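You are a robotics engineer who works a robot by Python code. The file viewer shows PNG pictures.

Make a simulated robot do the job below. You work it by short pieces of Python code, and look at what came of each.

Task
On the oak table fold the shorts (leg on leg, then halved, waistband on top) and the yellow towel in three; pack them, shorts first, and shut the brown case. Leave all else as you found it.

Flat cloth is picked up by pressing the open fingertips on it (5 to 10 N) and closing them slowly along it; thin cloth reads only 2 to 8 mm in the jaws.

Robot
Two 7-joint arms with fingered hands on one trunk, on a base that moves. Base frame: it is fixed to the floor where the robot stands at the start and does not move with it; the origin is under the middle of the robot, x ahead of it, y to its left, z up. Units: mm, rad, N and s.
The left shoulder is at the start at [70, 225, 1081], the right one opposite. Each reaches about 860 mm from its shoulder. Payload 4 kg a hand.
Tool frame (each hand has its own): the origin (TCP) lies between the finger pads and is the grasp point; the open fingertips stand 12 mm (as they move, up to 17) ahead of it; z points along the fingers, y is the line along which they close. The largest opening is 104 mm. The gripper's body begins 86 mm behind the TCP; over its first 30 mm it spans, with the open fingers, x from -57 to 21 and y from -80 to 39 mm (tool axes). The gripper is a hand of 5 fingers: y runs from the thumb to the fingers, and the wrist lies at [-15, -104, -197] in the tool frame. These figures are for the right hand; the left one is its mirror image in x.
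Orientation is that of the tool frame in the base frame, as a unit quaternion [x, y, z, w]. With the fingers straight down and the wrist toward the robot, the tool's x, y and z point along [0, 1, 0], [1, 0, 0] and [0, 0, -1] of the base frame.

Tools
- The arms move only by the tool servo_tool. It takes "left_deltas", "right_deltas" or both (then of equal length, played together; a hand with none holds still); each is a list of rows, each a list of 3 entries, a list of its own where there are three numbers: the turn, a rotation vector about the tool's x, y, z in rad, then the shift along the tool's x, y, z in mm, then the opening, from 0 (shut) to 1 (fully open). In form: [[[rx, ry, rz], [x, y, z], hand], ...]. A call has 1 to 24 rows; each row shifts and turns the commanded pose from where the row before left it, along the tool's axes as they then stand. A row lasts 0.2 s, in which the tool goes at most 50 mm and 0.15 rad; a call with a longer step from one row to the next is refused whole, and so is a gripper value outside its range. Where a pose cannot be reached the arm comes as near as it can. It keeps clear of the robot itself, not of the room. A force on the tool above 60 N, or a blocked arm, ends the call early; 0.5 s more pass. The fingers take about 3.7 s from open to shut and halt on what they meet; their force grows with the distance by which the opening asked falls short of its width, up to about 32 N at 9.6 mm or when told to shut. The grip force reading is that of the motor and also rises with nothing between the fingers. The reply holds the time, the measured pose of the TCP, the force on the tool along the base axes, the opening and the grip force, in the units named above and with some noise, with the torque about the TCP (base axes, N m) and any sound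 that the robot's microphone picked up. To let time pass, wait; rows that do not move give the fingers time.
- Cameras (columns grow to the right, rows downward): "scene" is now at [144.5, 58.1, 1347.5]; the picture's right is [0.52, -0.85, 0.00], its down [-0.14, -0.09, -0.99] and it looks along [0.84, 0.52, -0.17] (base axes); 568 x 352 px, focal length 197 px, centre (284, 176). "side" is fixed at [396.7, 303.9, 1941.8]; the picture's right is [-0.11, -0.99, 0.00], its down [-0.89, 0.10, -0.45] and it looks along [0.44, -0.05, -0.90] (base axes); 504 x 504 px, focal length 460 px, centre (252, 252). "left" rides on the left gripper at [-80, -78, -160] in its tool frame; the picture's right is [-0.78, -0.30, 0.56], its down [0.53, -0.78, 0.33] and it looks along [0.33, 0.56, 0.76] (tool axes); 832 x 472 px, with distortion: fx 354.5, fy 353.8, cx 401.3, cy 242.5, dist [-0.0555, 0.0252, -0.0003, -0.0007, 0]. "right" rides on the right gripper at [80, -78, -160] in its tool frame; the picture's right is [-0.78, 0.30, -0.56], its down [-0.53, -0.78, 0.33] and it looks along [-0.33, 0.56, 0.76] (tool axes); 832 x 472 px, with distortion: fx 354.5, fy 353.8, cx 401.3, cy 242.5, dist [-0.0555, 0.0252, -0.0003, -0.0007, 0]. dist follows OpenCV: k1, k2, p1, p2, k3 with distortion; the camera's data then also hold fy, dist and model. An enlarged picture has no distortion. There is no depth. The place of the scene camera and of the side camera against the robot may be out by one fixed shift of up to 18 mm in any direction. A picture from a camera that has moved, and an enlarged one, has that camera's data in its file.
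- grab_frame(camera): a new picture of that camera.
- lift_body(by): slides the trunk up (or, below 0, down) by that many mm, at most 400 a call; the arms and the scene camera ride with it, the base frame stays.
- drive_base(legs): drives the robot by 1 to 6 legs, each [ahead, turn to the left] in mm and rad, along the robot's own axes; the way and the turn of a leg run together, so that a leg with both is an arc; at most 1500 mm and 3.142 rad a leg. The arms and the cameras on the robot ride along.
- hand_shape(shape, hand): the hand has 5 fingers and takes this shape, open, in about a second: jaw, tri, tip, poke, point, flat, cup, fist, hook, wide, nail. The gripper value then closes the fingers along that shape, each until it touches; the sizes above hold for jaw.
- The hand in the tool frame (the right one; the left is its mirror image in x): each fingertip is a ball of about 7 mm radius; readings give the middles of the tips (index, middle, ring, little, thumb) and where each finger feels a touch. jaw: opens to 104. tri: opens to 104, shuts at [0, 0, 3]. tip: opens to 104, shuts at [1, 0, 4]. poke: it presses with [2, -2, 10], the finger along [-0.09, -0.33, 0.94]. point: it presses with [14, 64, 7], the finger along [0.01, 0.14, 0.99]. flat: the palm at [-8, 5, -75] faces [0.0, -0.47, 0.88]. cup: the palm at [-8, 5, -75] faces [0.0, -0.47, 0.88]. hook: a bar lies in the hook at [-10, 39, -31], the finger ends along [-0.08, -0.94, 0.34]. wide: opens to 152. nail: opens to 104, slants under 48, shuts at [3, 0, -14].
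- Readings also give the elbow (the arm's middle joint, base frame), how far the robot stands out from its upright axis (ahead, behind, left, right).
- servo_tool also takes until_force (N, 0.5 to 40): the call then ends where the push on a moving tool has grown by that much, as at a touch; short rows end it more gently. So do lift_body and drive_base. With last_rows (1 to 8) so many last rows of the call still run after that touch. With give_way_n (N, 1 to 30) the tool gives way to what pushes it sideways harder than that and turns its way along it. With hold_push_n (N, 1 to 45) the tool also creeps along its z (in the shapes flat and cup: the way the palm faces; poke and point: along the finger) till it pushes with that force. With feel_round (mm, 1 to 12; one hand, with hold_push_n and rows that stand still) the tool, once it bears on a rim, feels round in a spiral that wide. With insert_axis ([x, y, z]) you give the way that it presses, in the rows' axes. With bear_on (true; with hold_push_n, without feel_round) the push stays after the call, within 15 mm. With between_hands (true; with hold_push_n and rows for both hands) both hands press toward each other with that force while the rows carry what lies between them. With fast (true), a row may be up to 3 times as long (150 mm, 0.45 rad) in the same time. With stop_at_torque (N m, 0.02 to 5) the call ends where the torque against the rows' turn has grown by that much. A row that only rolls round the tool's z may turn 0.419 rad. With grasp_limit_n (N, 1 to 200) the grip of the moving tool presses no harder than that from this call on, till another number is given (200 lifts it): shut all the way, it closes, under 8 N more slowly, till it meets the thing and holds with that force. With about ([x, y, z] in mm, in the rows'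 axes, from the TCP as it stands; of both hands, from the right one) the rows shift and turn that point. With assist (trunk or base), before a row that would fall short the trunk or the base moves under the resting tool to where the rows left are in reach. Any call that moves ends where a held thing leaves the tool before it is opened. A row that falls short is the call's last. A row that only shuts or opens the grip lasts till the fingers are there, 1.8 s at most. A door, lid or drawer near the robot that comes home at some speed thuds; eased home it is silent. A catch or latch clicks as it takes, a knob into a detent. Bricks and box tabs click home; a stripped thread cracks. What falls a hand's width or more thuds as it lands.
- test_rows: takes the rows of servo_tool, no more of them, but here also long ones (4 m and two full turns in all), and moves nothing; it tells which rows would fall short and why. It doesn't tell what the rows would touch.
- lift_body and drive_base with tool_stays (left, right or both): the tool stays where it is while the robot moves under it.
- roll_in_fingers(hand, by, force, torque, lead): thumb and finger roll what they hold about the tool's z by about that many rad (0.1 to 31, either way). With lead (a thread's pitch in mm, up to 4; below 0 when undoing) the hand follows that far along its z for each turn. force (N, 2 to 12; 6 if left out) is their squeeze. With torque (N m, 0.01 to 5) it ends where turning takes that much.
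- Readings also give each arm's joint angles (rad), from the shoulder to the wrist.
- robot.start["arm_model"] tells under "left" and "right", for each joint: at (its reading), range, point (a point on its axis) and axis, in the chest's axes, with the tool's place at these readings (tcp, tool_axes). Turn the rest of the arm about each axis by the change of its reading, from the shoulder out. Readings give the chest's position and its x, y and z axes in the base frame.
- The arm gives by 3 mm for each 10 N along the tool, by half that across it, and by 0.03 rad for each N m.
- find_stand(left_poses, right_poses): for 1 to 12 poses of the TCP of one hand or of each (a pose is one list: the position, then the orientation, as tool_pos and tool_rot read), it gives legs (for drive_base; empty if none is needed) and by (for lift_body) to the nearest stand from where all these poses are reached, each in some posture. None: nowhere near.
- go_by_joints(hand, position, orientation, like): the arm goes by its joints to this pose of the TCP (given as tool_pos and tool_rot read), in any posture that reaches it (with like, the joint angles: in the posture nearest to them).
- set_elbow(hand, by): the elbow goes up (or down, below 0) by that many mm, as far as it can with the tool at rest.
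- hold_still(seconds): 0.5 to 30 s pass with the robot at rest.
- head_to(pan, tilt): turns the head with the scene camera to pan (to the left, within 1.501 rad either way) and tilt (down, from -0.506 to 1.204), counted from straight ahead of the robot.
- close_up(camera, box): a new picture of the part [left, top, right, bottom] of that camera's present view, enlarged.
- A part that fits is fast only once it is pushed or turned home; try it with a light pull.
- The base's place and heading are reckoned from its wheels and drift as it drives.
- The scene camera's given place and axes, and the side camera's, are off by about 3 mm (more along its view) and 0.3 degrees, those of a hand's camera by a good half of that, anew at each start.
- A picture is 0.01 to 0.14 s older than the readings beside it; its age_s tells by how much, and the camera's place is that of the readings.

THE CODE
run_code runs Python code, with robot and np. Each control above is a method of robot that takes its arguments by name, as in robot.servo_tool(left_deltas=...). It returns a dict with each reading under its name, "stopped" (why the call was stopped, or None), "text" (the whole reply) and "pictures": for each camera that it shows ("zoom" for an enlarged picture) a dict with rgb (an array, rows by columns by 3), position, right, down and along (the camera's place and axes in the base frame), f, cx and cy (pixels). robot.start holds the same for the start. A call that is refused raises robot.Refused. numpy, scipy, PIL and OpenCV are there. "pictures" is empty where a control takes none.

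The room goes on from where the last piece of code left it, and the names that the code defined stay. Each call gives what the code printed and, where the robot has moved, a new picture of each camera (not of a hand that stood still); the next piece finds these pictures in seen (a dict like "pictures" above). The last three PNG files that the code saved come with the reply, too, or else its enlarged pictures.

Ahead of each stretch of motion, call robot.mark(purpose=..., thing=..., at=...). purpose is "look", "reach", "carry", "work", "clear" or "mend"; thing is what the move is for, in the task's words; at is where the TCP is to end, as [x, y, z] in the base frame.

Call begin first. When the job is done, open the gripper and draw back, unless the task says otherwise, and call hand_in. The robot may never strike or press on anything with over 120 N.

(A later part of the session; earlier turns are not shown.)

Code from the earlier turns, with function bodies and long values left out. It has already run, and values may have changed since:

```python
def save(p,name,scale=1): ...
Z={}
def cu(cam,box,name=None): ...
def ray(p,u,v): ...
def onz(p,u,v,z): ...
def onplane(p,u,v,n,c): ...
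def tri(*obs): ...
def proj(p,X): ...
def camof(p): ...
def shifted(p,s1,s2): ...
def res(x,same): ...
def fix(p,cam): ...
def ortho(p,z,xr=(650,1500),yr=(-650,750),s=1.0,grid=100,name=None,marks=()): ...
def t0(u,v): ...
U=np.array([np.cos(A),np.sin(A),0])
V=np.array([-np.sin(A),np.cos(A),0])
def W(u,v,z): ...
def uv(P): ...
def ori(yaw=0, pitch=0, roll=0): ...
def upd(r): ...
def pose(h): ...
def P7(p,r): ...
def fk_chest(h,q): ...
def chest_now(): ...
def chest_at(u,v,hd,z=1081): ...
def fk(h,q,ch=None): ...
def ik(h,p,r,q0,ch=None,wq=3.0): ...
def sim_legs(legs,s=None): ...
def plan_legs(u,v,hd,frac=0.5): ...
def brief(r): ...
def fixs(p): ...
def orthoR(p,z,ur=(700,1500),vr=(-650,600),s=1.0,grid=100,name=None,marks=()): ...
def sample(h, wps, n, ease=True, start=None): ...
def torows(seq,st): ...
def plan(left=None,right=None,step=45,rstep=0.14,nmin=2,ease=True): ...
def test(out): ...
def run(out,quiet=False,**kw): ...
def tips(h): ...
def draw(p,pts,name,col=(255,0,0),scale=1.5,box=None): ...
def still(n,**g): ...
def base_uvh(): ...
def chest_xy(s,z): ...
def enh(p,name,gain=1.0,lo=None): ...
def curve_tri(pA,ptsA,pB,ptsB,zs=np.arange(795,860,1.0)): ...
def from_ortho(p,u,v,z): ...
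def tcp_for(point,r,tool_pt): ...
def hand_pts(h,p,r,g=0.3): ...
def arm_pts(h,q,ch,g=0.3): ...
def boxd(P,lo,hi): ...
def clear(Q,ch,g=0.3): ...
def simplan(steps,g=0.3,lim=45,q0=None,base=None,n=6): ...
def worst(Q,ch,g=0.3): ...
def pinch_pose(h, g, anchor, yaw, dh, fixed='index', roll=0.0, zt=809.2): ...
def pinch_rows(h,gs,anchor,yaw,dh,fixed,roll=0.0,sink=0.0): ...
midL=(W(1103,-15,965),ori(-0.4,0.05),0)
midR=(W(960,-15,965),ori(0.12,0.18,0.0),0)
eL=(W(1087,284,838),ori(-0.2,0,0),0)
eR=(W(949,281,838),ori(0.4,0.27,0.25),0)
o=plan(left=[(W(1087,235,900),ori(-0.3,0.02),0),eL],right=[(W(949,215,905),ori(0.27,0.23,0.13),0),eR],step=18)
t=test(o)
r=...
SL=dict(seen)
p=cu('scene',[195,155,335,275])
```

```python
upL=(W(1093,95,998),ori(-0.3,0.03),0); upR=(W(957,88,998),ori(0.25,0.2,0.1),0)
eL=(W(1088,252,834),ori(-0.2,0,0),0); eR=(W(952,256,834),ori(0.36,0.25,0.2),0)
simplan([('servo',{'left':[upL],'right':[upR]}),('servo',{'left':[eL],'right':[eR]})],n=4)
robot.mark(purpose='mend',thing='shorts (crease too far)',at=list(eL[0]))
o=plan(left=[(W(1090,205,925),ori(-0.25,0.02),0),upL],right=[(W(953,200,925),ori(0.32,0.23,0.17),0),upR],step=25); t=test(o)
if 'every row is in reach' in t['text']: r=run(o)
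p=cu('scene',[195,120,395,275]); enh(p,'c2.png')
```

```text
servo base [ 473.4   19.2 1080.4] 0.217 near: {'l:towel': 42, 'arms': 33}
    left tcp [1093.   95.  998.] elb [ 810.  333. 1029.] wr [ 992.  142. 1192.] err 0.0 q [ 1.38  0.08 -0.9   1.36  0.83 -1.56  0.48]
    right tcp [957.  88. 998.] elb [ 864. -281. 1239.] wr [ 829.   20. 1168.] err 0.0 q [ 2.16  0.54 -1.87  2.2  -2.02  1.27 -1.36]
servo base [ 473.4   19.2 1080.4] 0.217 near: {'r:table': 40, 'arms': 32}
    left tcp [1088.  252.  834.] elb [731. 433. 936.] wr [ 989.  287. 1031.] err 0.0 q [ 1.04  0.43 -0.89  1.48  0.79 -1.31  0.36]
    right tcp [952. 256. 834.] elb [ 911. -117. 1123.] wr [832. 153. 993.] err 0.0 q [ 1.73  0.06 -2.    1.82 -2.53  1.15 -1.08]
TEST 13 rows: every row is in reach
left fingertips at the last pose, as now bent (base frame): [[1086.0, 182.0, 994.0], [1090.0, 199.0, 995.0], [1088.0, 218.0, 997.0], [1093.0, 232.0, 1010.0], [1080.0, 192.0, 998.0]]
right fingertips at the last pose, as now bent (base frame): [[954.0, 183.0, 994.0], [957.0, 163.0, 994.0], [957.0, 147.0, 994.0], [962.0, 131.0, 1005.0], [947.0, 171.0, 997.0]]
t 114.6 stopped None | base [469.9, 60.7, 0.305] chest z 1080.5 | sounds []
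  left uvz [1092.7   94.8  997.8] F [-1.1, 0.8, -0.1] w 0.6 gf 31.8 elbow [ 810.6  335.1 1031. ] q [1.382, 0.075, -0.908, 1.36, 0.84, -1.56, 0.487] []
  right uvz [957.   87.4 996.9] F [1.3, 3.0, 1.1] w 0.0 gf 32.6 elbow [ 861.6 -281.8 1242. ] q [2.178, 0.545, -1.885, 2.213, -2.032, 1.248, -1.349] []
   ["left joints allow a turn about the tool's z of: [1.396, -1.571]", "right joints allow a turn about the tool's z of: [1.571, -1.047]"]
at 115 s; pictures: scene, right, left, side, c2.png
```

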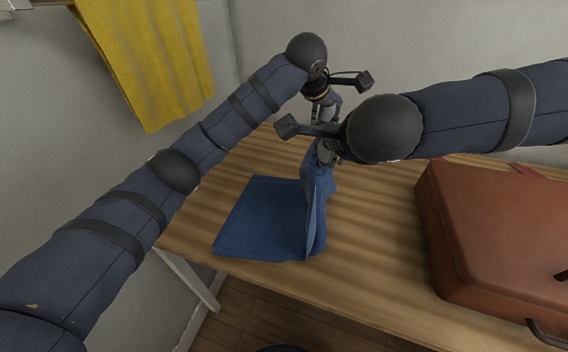

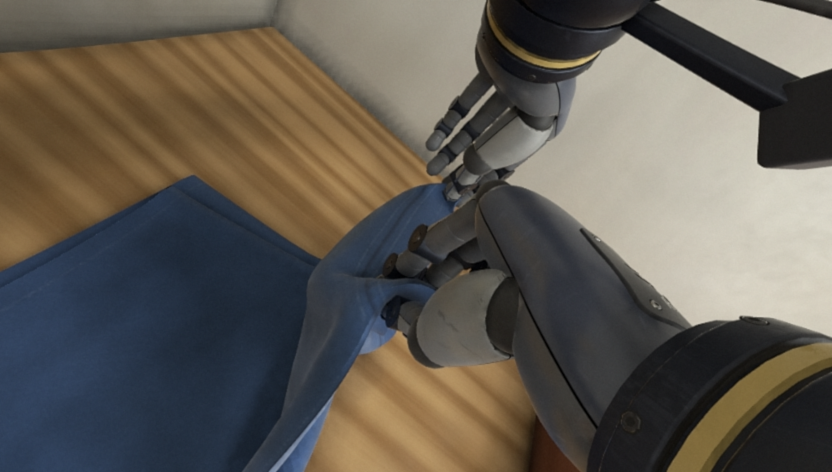

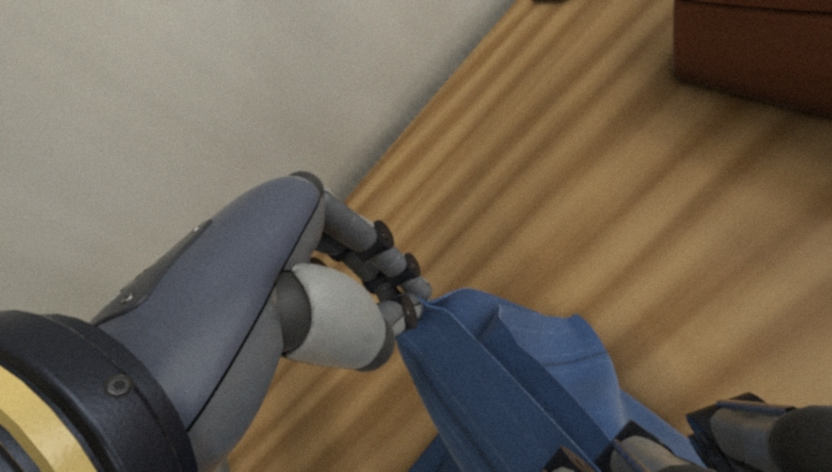

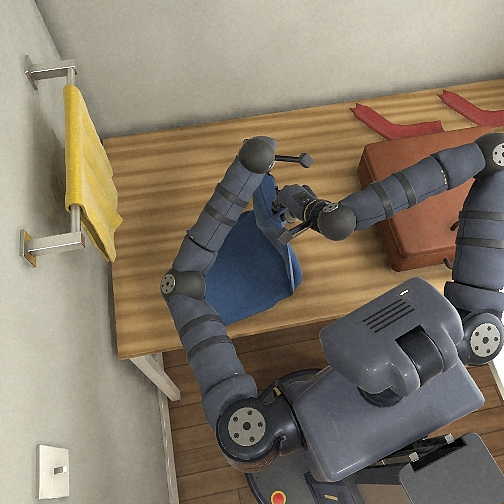

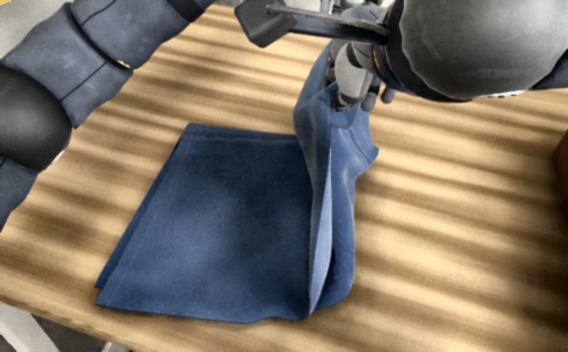

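```python
robot.mark(purpose='work',thing='shorts (waistband)',at=list(eL[0]))
o=plan(left=[(W(1090,180,915),ori(-0.25,0.02),0),eL],right=[(W(954,180,915),ori(0.3,0.23,0.15),0),eR],step=22); t=test(o)
if 'every row is in reach' in t['text']: r=run(o)
p=cu('side',[170,190,310,330],'c1'); orthoR(fix(p,'side'),812,(760,1160),(20,380),name='o1.png',s=2.4,grid=50)
```

```text
TEST 13 rows: every row is in reach
left fingertips at the last pose, as now bent (base frame): [[1069.0, 339.0, 831.0], [1072.0, 356.0, 832.0], [1068.0, 375.0, 834.0], [1071.0, 389.0, 847.0], [1063.0, 348.0, 835.0]]
right fingertips at the last pose, as now bent (base frame): [[933.0, 351.0, 832.0], [939.0, 333.0, 831.0], [940.0, 317.0, 828.0], [947.0, 300.0, 838.0], [927.0, 338.0, 834.0]]
t 117.8 stopped None | base [469.9, 60.7, 0.303] chest z 1079.6 | sounds []
  left uvz [1088.9  252.2  834.3] F [-0.3, -0.5, 2.5] w 0.6 gf 32.0 elbow [732.2 436.3 938. ] q [1.049, 0.435, -0.904, 1.489, 0.799, -1.304, 0.375] []
  right uvz [952.1 255.7 834.1] F [1.6, 0.9, 3.5] w 0.0 gf 32.3 elbow [ 910.4 -115.5 1129. ] q [1.747, 0.059, -2.018, 1.827, -2.525, 1.14, -1.052] []
   ["left joints allow a turn about the tool's z of: [1.571, -2.094]", "right joints allow a turn about the tool's z of: [1.396, -2.269]"]
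at 118 s; pictures: scene, right, left, side, c1.png, o1.png
```

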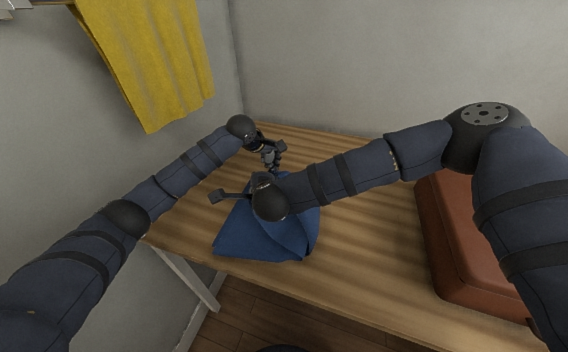

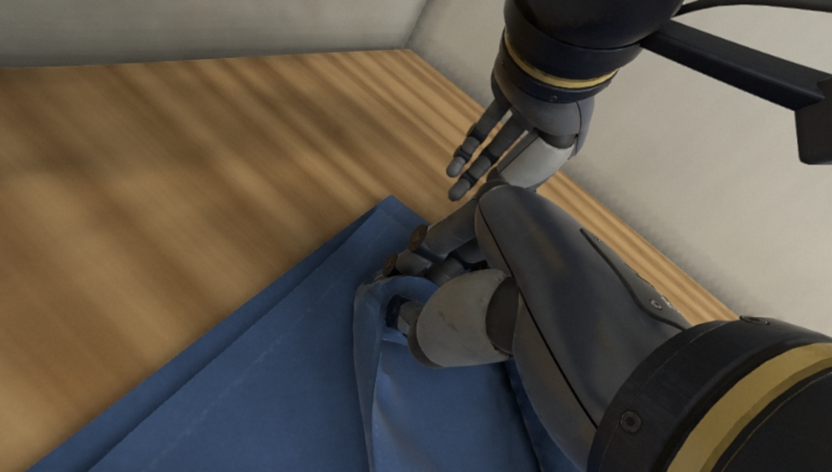

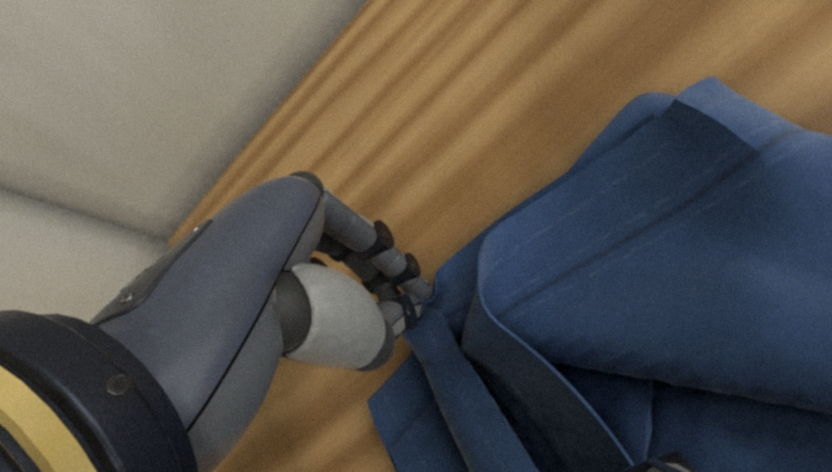

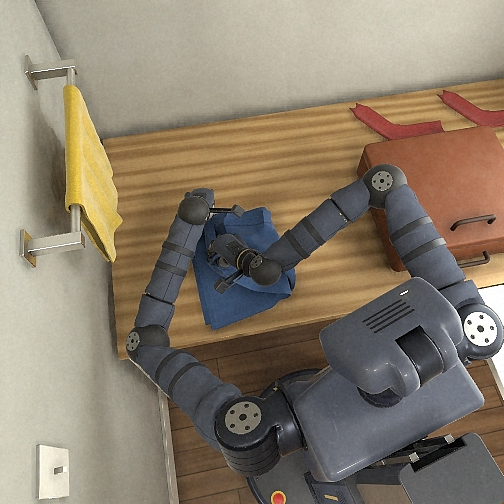

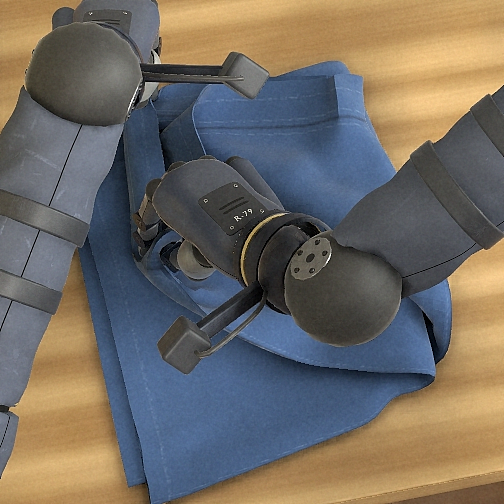

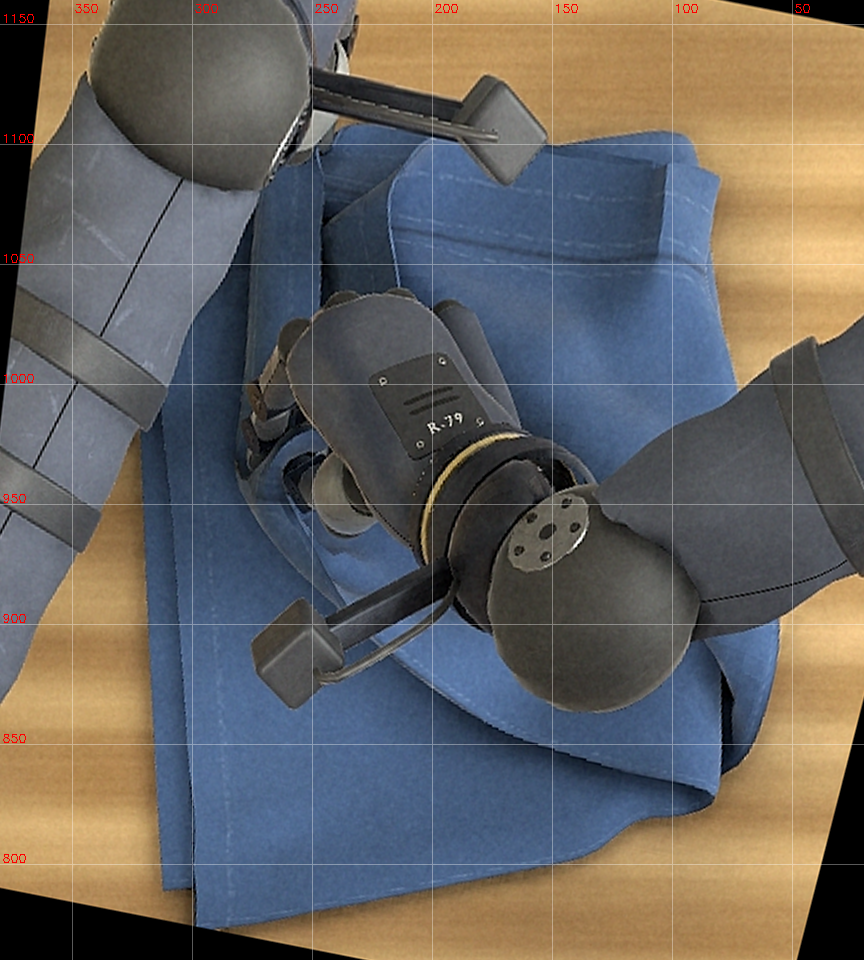

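```python
robot.mark(purpose='clear',thing='shorts (waistband)',at=list(W(960,130,930)))
pr,rr=pose('right')
r=run({'right':[[[0,0,0],[0,0,0],0.35]]},quiet=True)
wr=[(pr+[0,0,35],rr,0.35),(W(965,120,935),ori(0.3,0.15,0.1),0.35)]
simplan([('servo',{'right':wr})],n=4)
r=run(plan(right=wr,step=25))
p=cu('side',[170,190,310,330],'c1'); orthoR(fix(p,'side'),812,(760,1160),(20,380),name='o1.png',s=2.4,grid=50)
```

```text
servo base [ 473.4   19.2 1079.6] 0.217 near: {'arms': -19}
    left tcp [1088.  250.  834.] elb [731. 434. 938.] wr [ 988.  286. 1031.] err 0 q [ 1.05  0.44 -0.91  1.49  0.8  -1.3   0.38]
    right tcp [965. 120. 935.] elb [ 888. -244. 1211.] wr [ 849.   48. 1112.] err 0.0 q [ 2.04  0.43 -1.94  2.11 -2.14  1.18 -1.32]
t 122.2 stopped None | base [469.9, 60.7, 0.305] chest z 1080.3 | sounds []
  left uvz [1089.   252.2  834.2] F [0.0, 0.1, 2.4] w 0.6 gf 32.1 elbow [732.1 435.3 938. ] q [1.049, 0.435, -0.906, 1.489, 0.798, -1.304, 0.375] []
  right uvz [965.5 120.3 935.6] F [-0.9, 1.5, 0.8] w 36.6 gf 0.0 elbow [ 888. -244. 1213.] q [2.04, 0.436, -1.944, 2.121, -2.14, 1.183, -1.318] []
   ["right joints allow a turn about the tool's z of: [5.236, -0.873]"]
at 122 s; pictures: scene, right, side, c1.png, o1.png
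```

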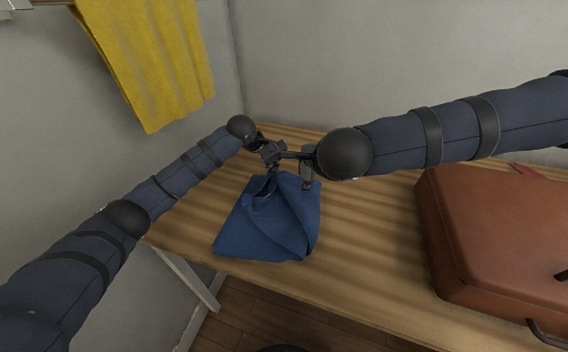

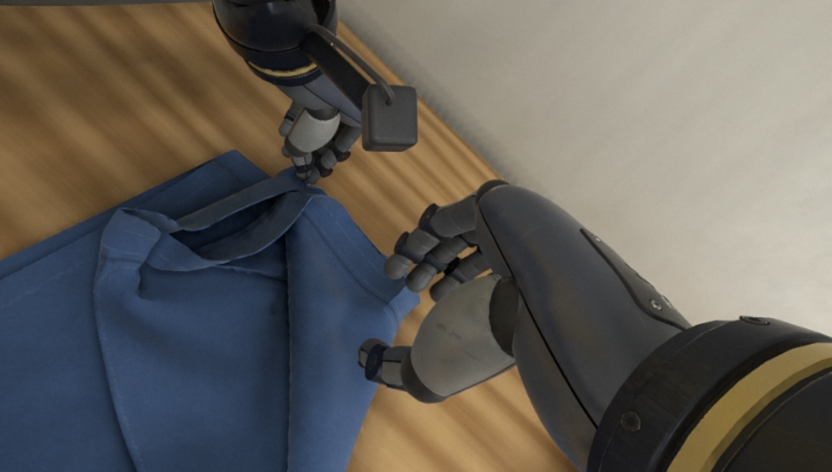

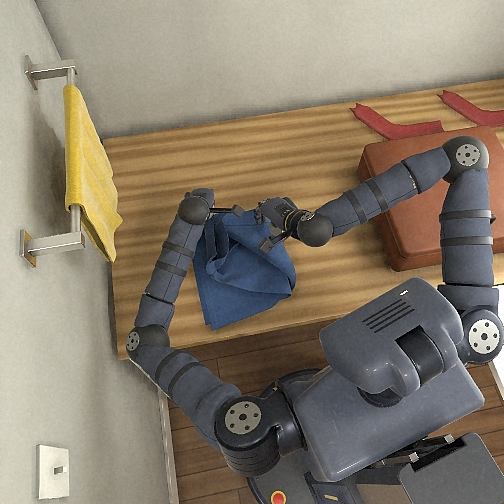

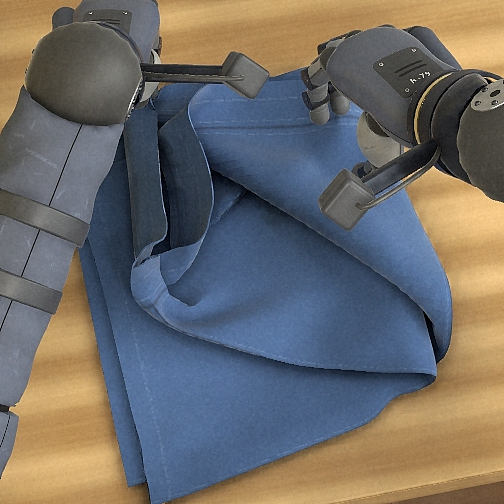

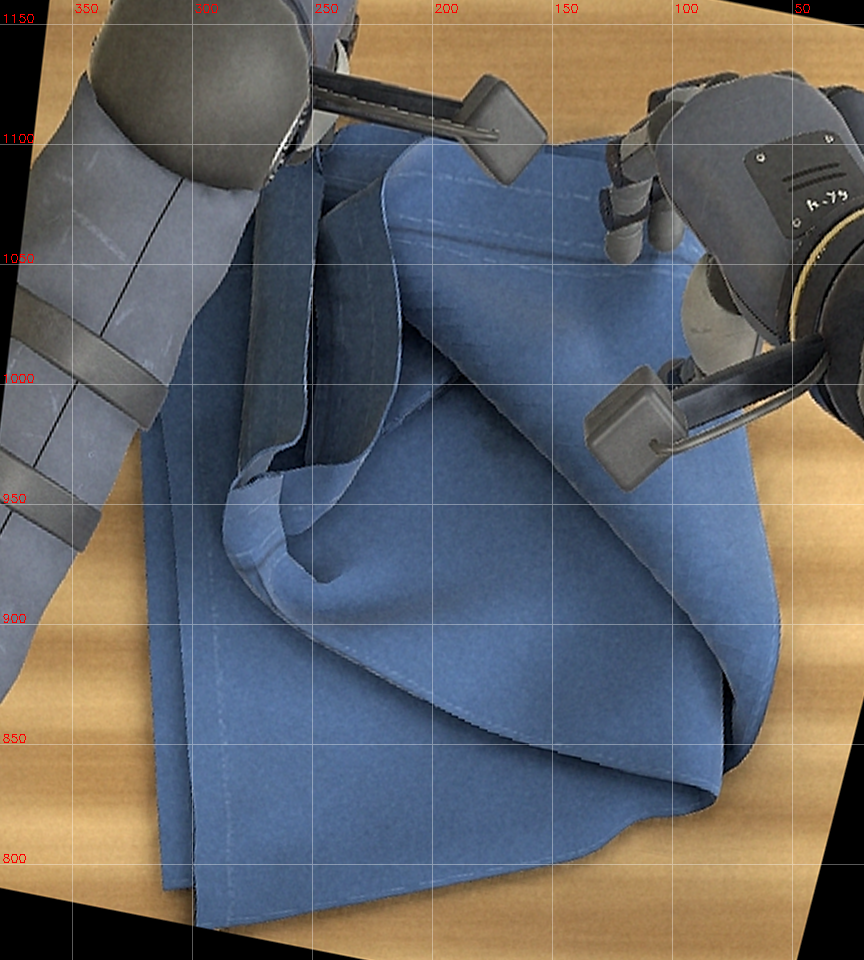

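```python
SM=dict(seen)
p=cu('left',[560,30,832,230]); enh(p,'c1.png'); Z['f1']=p
p=cu('scene',[230,160,335,265]); enh(p,'c2.png'); Z['f2']=fixs(p)
p=cu('right',[60,130,440,400]); enh(p,'c3.png'); Z['f3']=p
```

```text
at 122 s; pictures: c1.png, c2.png, c3.png
```

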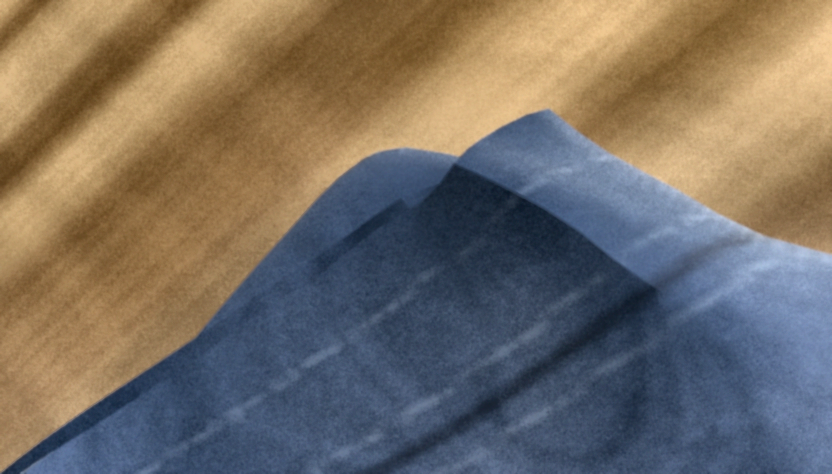

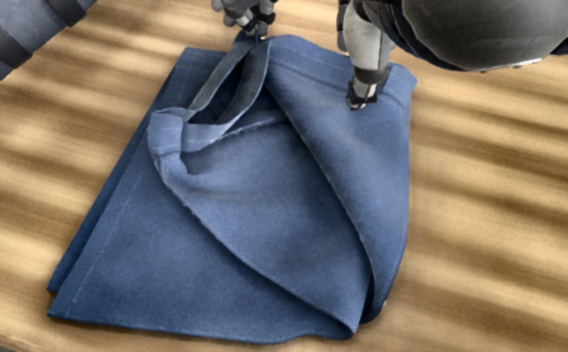

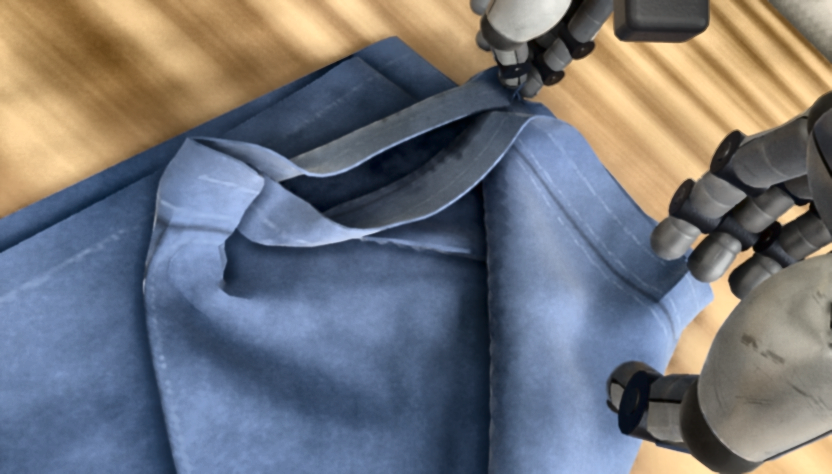

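```python
c1=fix(Z['c1'],'side')
def fo(u,v,z=812): q=proj(c1,W(u,v,z))[0]; return (c1,q[0],q[1])
for nm,ob in {'tab corner':[(Z['f1'],550,110),(Z['f2'],417,80),(Z['f3'],713,297),fo(1085,81)],
 'tab base':[(Z['f1'],755,233),(Z['f3'],678,335),fo(1048,86)],
 'tab bend seam':[(Z['f1'],657,290),(Z['f3'],659,302),fo(1054,106)],
 'tab bend edge':[(Z['f1'],457,163),fo(1091,103)],
 'inner corner':[(Z['f3'],190,138),(Z['f2'],151,112),(c1,133,265)],
 'inner pleat':[(Z['f3'],263,180),(Z['f2'],182,122),(c1,158,256)],
 'inner band top':[(Z['f3'],420,220),(c1,213,190)],
 'hem bottom inner':[(Z['f3'],397,36),(Z['f2'],186,47)],
 'outer bend':[(Z['f3'],533,117),(c1,192,103)],
 }.items():
    X,e=tri(*ob); print(nm,uv(X),e)
```

```text
tab corner [1073.5   80.7  831.2] [1.7, 3.0, 1.1, 3.5]
tab base [1034.6   88.6  835.3] [0.4, 1.2, 1.3]
tab bend seam [1033.5  109.1  847.3] [1.0, 1.7, 2.0]
tab bend edge [1063.9  109.6  858.3] [0.5, 0.5]
inner corner [934.7 280.8 861.8] [1.1, 2.1, 1.3]
inner pleat [948.2 262.3 842. ] [1.3, 2.6, 1.4]
inner band top [987.4 214.8 840.6] [5.6, 5.6]
hem bottom inner [1077.7  320.   801.6] [0.6, 0.6]
outer bend [1062.2  219.1  852.1] [1.9, 1.9]
at 122 s; pictures: none, as the robot has not moved
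```

```python
def safe(steps,g=0.35,n=4,minc=3):
    # simulate and report whether every clearance holds
    import io,contextlib
    buf=io.StringIO()
    with contextlib.redirect_stdout(buf): simplan(steps,g=g,n=n)
    txt=buf.getvalue(); print(txt,end='')
    import re
    vals=[int(v) for k,v in re.findall(r"'([\w:]+)': (-?\d+)",txt) if 'table' not in k]; errs=[float(x) for x in re.findall(r'err ([\d.]+)',txt)]
    return (not vals or min(vals)>=minc) and max(errs)<3
def go(left=None,right=None,step=25,rstep=0.12,g=0.35,minc=3,nmin=2,quiet=False,**kw):
    d={h:w for h,w in(('left',left),('right',right)) if w is not None}
    if not safe([('servo',d)],g=g,minc=minc): print('NOT RUN: clearance'); return None
    o=plan(left=left,right=right,step=step,rstep=rstep,nmin=nmin)
    n=len(next(iter(o.values())))
    import io,contextlib
    buf=io.StringIO()
    with contextlib.redirect_stdout(buf): t=test(o)
    if 'every row is in reach' not in t['text']: print('NOT RUN:',t['text']); return None
    return run(o,quiet=quiet,**kw)
os_=ori(-0.15,0.45); gth=0.45; th=np.array([0,-(7.7+52*gth),2.8])
s0=tcp_for(W(975,192,819),os_,th); s1=tcp_for(W(972,340,818),os_,th)
oT=ori(1.25,0.5)
wr=[(W(985,40,930),ori(0.8,0.35,0.05),0.35),(W(1030,15,900),oT,0.35)]
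pl,rl=pose('left')
wl=[(pl+[0,0,40],rl,gth),(W(1040,215,900),ori(-0.17,0.25),gth),(s0+[0,0,40],os_,gth),(s0,os_,gth)]
ok=safe([('servo',{'right':wr}),('servo',{'left':wl}),('servo',{'left':[(s1,os_,gth)]})])
print(ok)
```

```text
servo base [ 473.4   19.2 1080.3] 0.217 near: {}
    left tcp [1088.  250.  835.] elb [731. 434. 939.] wr [ 988.  286. 1032.] err 0 q [ 1.05  0.44 -0.91  1.49  0.8  -1.3   0.38]
    right tcp [1030.   15.  900.] elb [ 832. -391. 1174.] wr [ 986. -166. 1023.] err 0.0 q [ 2.09  0.91 -2.45  1.92 -2.55 -0.21 -2.08]
servo base [ 473.4   19.2 1080.3] 0.217 near: {'l:wall': 41, 'l:towel': 34, 'l:table': 32}
    left tcp [1002.  188.  835.] elb [641. 458. 867.] wr [826. 230. 967.] err 0.0 q [ 0.68  0.58 -0.93  2.1   0.18 -1.14  0.82]
    right tcp [1030.   15.  900.] elb [ 832. -391. 1174.] wr [ 986. -166. 1023.] err 0 q [ 2.09  0.91 -2.45  1.92 -2.55 -0.21 -2.08]
servo base [ 473.4   19.2 1080.3] 0.217 near: {'l:wall': -41, 'l:table': 31}
    left tcp [998. 336. 834.] elb [561. 542. 934.] wr [823. 378. 966.] err 0.0 q [ 0.65  0.98 -0.82  2.04  0.5  -0.76  0.71]
    right tcp [1030.   15.  900.] elb [ 832. -391. 1174.] wr [ 986. -166. 1023.] err 0 q [ 2.09  0.91 -2.45  1.92 -2.55 -0.21 -2.08]
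False
at 122 s; pictures: none, as the robot has not moved
```

```python
os_=ori(-0.05,0.35)
s0=tcp_for(W(975,192,819),os_,th); s1=tcp_for(W(972,335,818),os_,th)
wl=[(pl+[0,0,40],rl,gth),(W(1040,215,900),ori(-0.12,0.2),gth),(s0+[0,0,40],os_,gth),(s0,os_,gth)]
ok=safe([('drive',[-125,0.0],'left'),('servo',{'left':wl,'right':wr}),('servo',{'left':[(s1,os_,gth)]}),('servo',{'left':[(W(1040,330,960),ori(0,0.3),gth)]})])
print(ok)
```

```text
drive base [ 351.3   -7.7 1080.3] 0.217 near: {'arms': 40}
    left tcp [1088.  250.  835.] elb [ 680.  317. 1004.] wr [ 988.  286. 1032.] err 0.1 q [ 1.3   0.11 -0.88  0.63  0.9  -1.05 -0.05]
    right tcp [842.  91. 936.] elb [ 765. -272. 1213.] wr [ 726.   19. 1113.] err 0 q [ 2.04  0.44 -1.94  2.12 -2.14  1.18 -1.32]
servo base [ 351.3   -7.7 1080.3] 0.217 near: {'l:table': 33}
    left tcp [1003.  191.  832.] elb [595. 388. 899.] wr [838. 214. 982.] err 0.0 q [ 0.91  0.39 -0.92  1.59  0.34 -1.07  0.69]
    right tcp [1030.   15.  900.] elb [ 765. -313. 1185.] wr [ 986. -166. 1023.] err 0.1 q [ 2.    0.55 -2.57  1.36 -2.38 -0.55 -2.01]
servo base [ 351.3   -7.7 1080.3] 0.217 near: {'l:wall': 42, 'l:table': 32}
    left tcp [1000.  334.  831.] elb [548. 459. 924.] wr [835. 357. 981.] err 0.0 q [ 0.91  0.65 -0.85  1.52  0.65 -0.86  0.45]
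    right tcp [1030.   15.  900.] elb [ 765. -313. 1185.] wr [ 986. -166. 1023.] err 0 q [ 2.    0.55 -2.57  1.36 -2.38 -0.55 -2.01]
servo base [ 351.3   -7.7 1080.3] 0.217 near: {'l:towel': 39}
    left tcp [1040.  330.  960.] elb [612. 436. 993.] wr [ 882.  345. 1118.] err 0.0 q [ 1.22  0.52 -0.83  1.35  0.77 -1.13  0.39]
    right tcp [1030.   15.  900.] elb [ 765. -313. 1185.] wr [ 986. -166. 1023.] err 0 q [ 2.    0.55 -2.57  1.36 -2.38 -0.55 -2.01]
True
at 122 s; pictures: none, as the robot has not moved
```

```python
robot.mark(purpose='clear',thing='shorts (waistband)',at=list(pl+[0,0,70]))
r=run({'left':[[[0,0,0],[0,0,0],0.3]]},quiet=True)
r=run(plan(left=[(pl+[10,5,70],ori(-0.2,0.05),gth)],step=20))
robot.mark(purpose='mend',thing='shorts (curled waistband)',at=list(s0))
r=brief(robot.drive_base(legs=[[-125,0.0]]))
p=cu('side',[170,190,310,330],'c1'); orthoR(fix(p,'side'),825,(760,1160),(20,380),name='o1.png',s=2.4,grid=50)
p=cu('scene',[220,130,370,250]); enh(p,'c2.png')
```

```text
t 124.8 stopped None | base [469.9, 60.7, 0.305] chest z 1080.3 | sounds []
  left uvz [1099.9  256.2  904.8] F [-0.7, -0.4, -1.1] w 46.6 gf 0.2 elbow [747.2 436.  968. ] q [1.154, 0.422, -0.853, 1.485, 0.845, -1.381, 0.358] []
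  right uvz [965.5 120.4 935.5] F [-1.0, 1.5, 0.8] w 36.6 gf 0.1 elbow [ 888.1 -243.  1213. ] q [2.04, 0.435, -1.944, 2.119, -2.14, 1.183, -1.318] []
   ["left joints allow a turn about the tool's z of: [1.571, -2.269]"]
t 126.4 stopped None | base [354.6, 22.2, 0.298] chest z 1080.3 | sounds []
  left uvz [979.6 228.  904.9] F [0.1, 0.5, 0.2] w 46.6 gf 0.0 elbow [628.4 409.4 968. ] q [1.152, 0.424, -0.853, 1.487, 0.845, -1.381, 0.358] []
  right uvz [844.4  92.5 935.9] F [-1.3, 0.4, 1.9] w 36.6 gf 0.0 elbow [ 767.2 -270.5 1213. ] q [2.04, 0.433, -1.944, 2.121, -2.14, 1.183, -1.316] []
at 126 s; pictures: scene, right, left, side, c1.png, o1.png, c2.png
```

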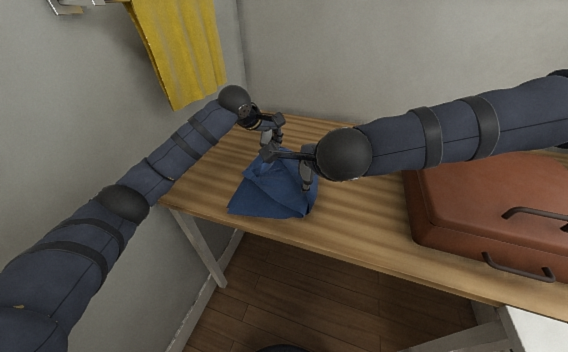

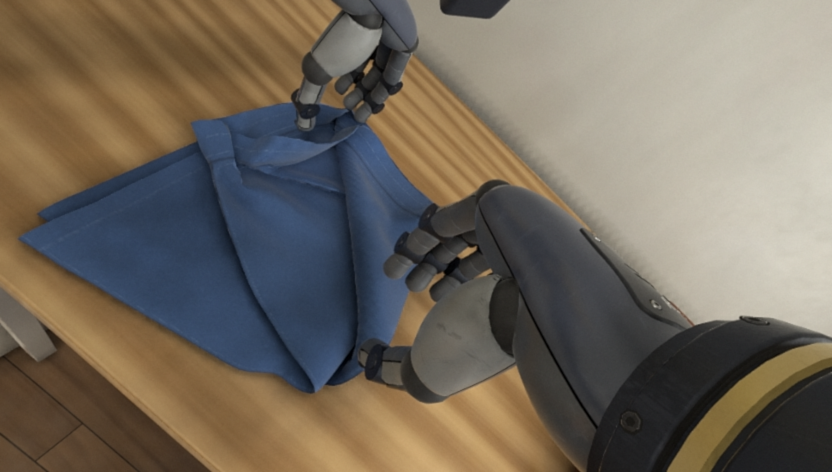

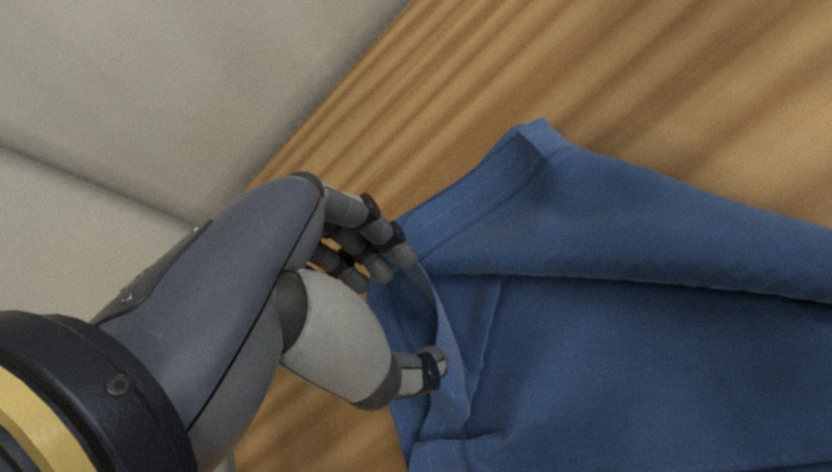

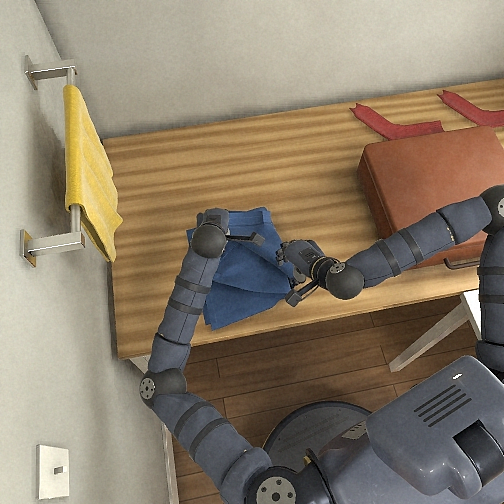

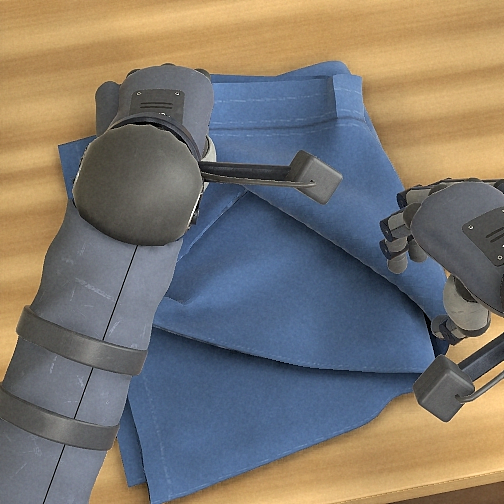

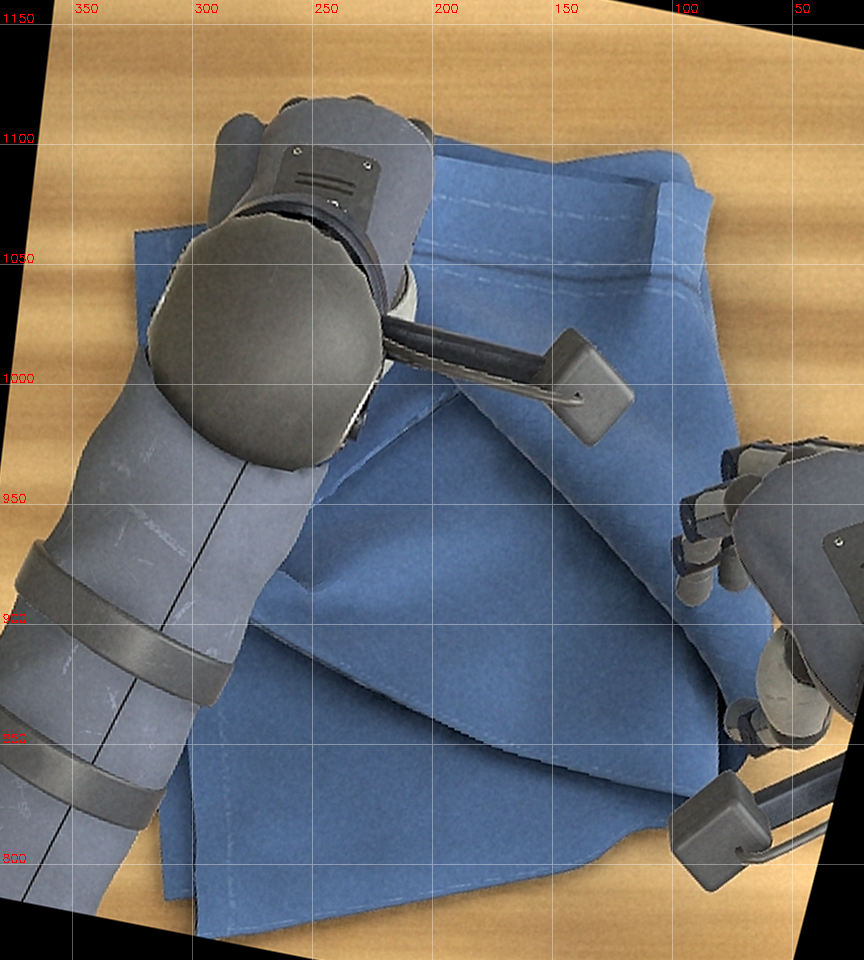

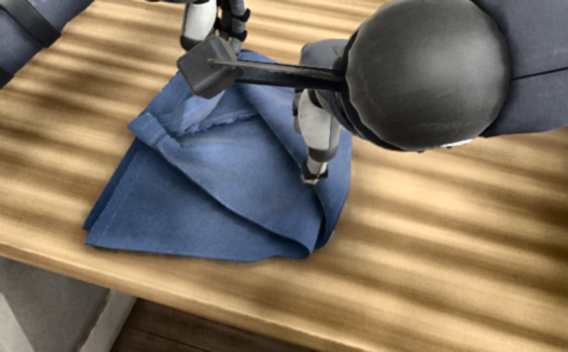

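```python
SN=dict(seen)
p=cu('right',[160,70,420,260]); enh(p,'c1.png'); Z['g1']=p
p=cu('left',[340,190,620,472]); enh(p,'c2.png'); Z['g2']=p
```

```text
at 126 s; pictures: c1.png, c2.png
```

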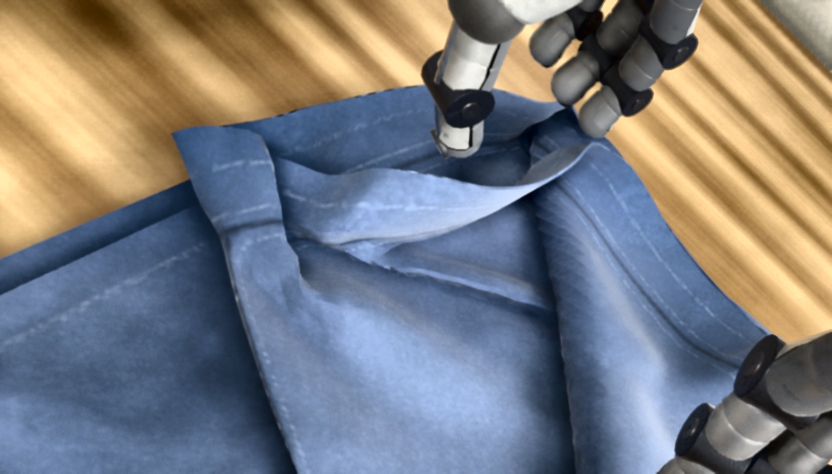

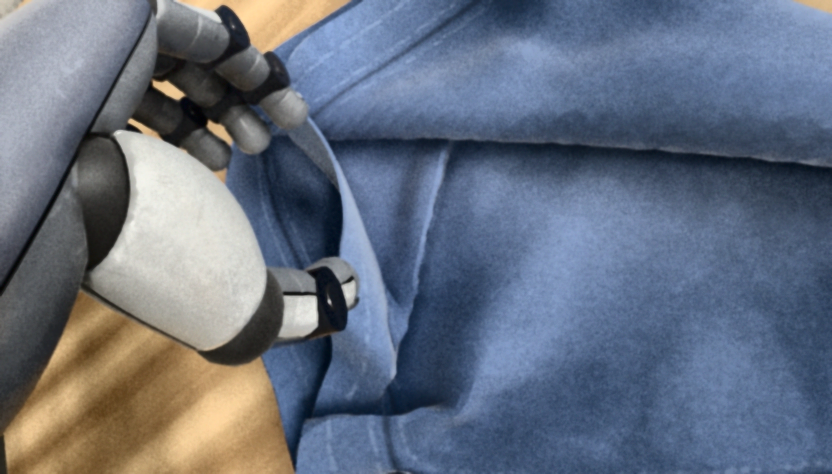

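```python
c1=fix(Z['c1'],'side')
print(uv(tri((SN['left'],543,117),(c1,362,77))[0]),uv(tri((SN['left'],546,158),(c1,335,119))[0]),uv(tri((SN['left'],519,128),(c1,333,75))[0]))
oT=ori(1.15,0.5)
gT=W(1050,96,836)
wl=[(W(1000,280,1030),ori(-0.1,0.3),0.45),(W(1030,320,1190),ori(0.05,0.6),0.45)]
wr=[(W(900,40,935),ori(0.6,0.3,0.05),0.36),(W(1020,40,905),oT,0.36),(gT+[0,0,38]-14*V-5*U,oT,0.36)]
robot.mark(purpose='mend',thing='shorts (flopped outer half)',at=list(gT))
r=go(left=wl,right=wr,step=28)
```

```text
[1064.3   84.6  845.4] [1014.8  116.2  874.5] [1062.   106.5  858.4]
servo base [ 355.2   -9.1 1080.3] 0.21 near: {}
    left tcp [1030.  320. 1190.] elb [ 640.  425. 1071.] wr [ 832.  325. 1294.] err 0.0 q [ 1.49  0.48 -0.68  1.41  0.67 -1.27  0.43]
    right tcp [1045.   82.  874.] elb [ 787. -285. 1145.] wr [983. -94. 997.] err 0.0 q [ 1.83  0.46 -2.33  1.31 -2.42 -0.29 -1.99]
t 129.7 stopped None | base [354.7, 22.3, 0.298] chest z 1081.3 | sounds []
  left uvz [1030.5  319.3 1190. ] F [1.5, 0.2, 0.4] w 46.6 gf 0.1 elbow [ 640.9  425.3 1072. ] q [1.489, 0.461, -0.681, 1.408, 0.665, -1.278, 0.428] []
  right uvz [1046.2   81.8  873.7] F [-1.0, 0.4, 1.4] w 36.6 gf 0.0 elbow [ 785.9 -274.1 1155. ] q [1.866, 0.443, -2.409, 1.304, -2.279, -0.332, -2.082] []
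   ["left joints allow a turn about the tool's z of: [1.396, -1.92]", "right joints allow a turn about the tool's z of: [3.142, -1.222]"]
at 130 s; pictures: scene, right, left, side
```

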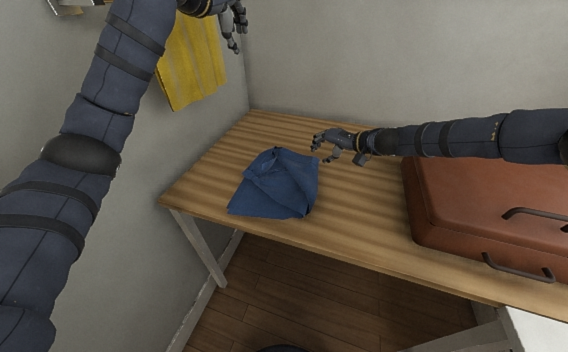

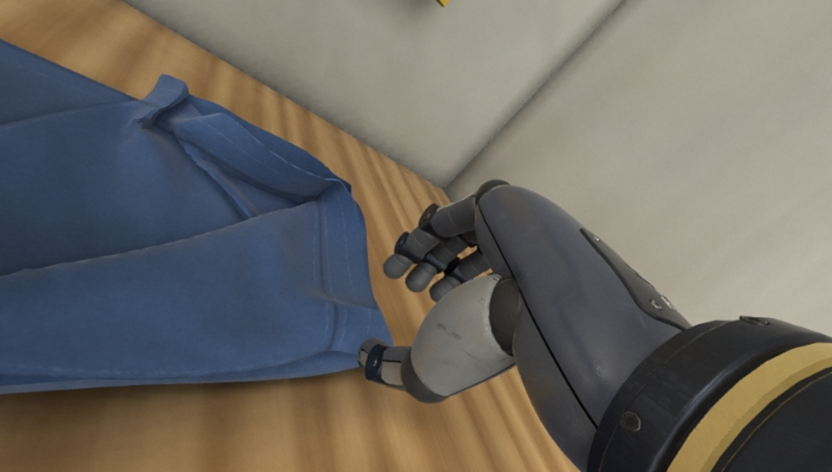

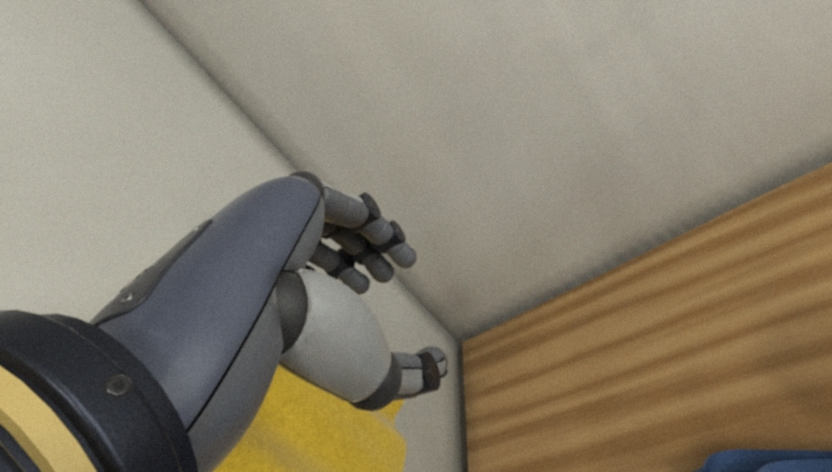

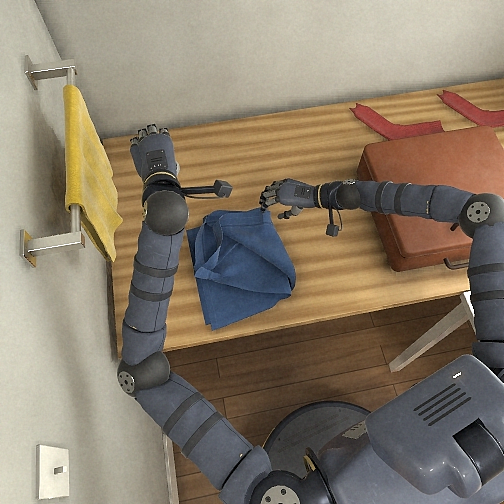

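```python
SO=dict(seen)
p=cu('right',[270,250,450,400]); enh(p,'c1.png'); Z['h1']=p
p=cu('side',[235,190,320,275]); enh(p,'c2.png'); Z['h2']=fix(p,'side')
p=cu('scene',[270,120,365,190]); enh(p,'c3.png'); Z['h3']=fixs(p)
```

```text
at 130 s; pictures: c1.png, c2.png, c3.png
```

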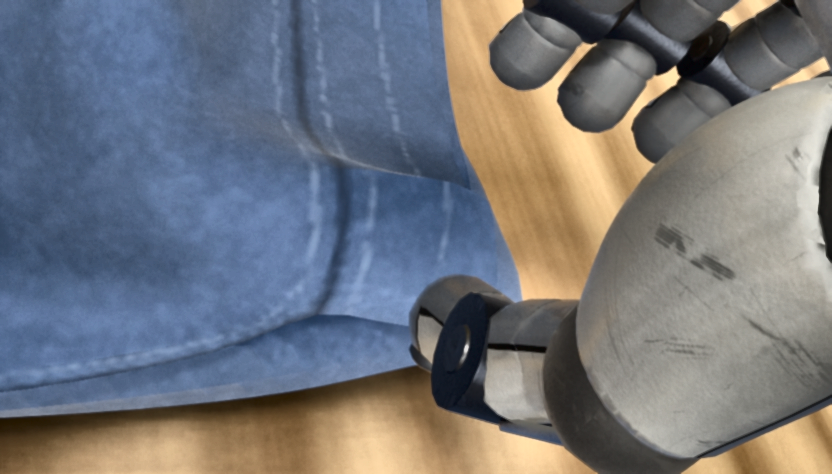

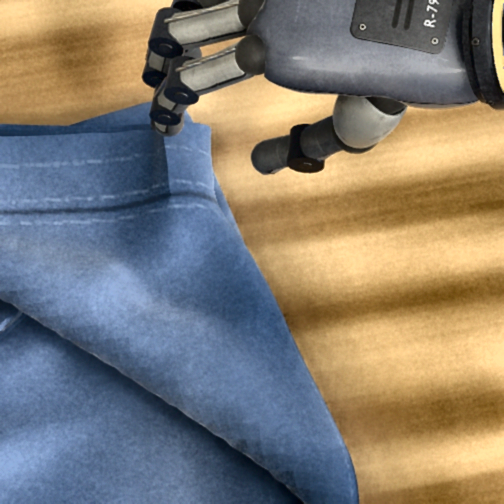

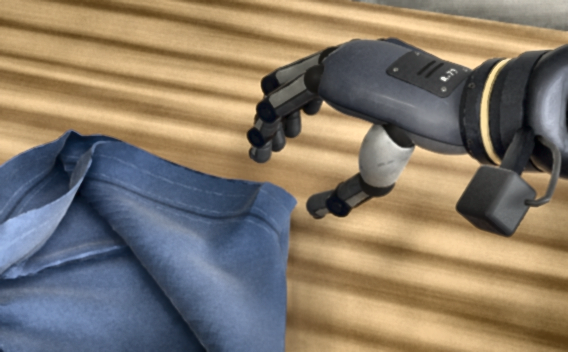

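```python
h1,h2,h3=Z['h1'],Z['h2'],Z['h3']
for nm,ob in {'tab base':[(h1,318,315),(h2,216,203),(h3,281,230)],'ridge seam':[(h1,332,158),(h2,168,201),(h3,251,210)],'ridge edge':[(h1,470,188),(h3,261,183)],'corner':[(h2,211,126),(h3,297,202)],'thumb':[(h2,264,158),(h3,315,208)]}.items():
    X,e=tri(*ob); print(nm,uv(X),e)
print([uv(t) for t in tips('right')])
```

```text
tab base [1037.9   85.   826. ] [2.1, 4.2, 4.9]
ridge seam [1034.9  108.4  841.8] [0.7, 4.9, 5.3]
ridge edge [1064.7  103.1  846.7] [0.5, 0.5]
corner [1080.3   79.7  823.3] [2.4, 2.4]
thumb [1042.4   63.9  850.8] [2.3, 2.3]
[array([1049.7,  105.7,  882.6]), array([1066.6,  100.4,  882.5]), array([1080.2,   90.9,  886.3]), array([1092.5,   81.3,  897.4]), array([1037.9,   62.2,  858.2])]
at 130 s; pictures: none, as the robot has not moved
```

```python
gT=W(1052,99,837)
robot.mark(purpose='mend',thing='shorts (flopped outer half)',at=list(gT))
r=run(plan(right=[(gT+[0,0,20],oT,0.5),(gT,oT,0.5)],step=9),quiet=True)
p=cu('right',[270,200,490,400]); enh(p,'c1.png')
r=run({'right':[[[0,0,0],[0,0,0],0.0]]*3})
p=cu('right',[270,200,490,400]); enh(p,'c2.png')
```

```text
t 134.3 stopped None | base [354.7, 22.3, 0.298] chest z 1081.3 | sounds []
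  left uvz [1030.7  319.9 1189.5] F [1.2, 0.0, 1.7] w 46.6 gf 0.0 elbow [ 640.9  425.3 1072. ] q [1.489, 0.461, -0.681, 1.408, 0.665, -1.276, 0.428] []
  right uvz [1051.4   99.5  837.1] F [-1.5, 1.6, 3.8] w 0.0 gf 32.0 elbow [ 795.4 -257.9 1122. ] q [1.749, 0.398, -2.353, 1.211, -2.272, -0.326, -2.131] []
   ["right joints allow a turn about the tool's z of: [2.967, -1.047]"]
at 134 s; pictures: scene, right, side, c1.png, c2.png
```

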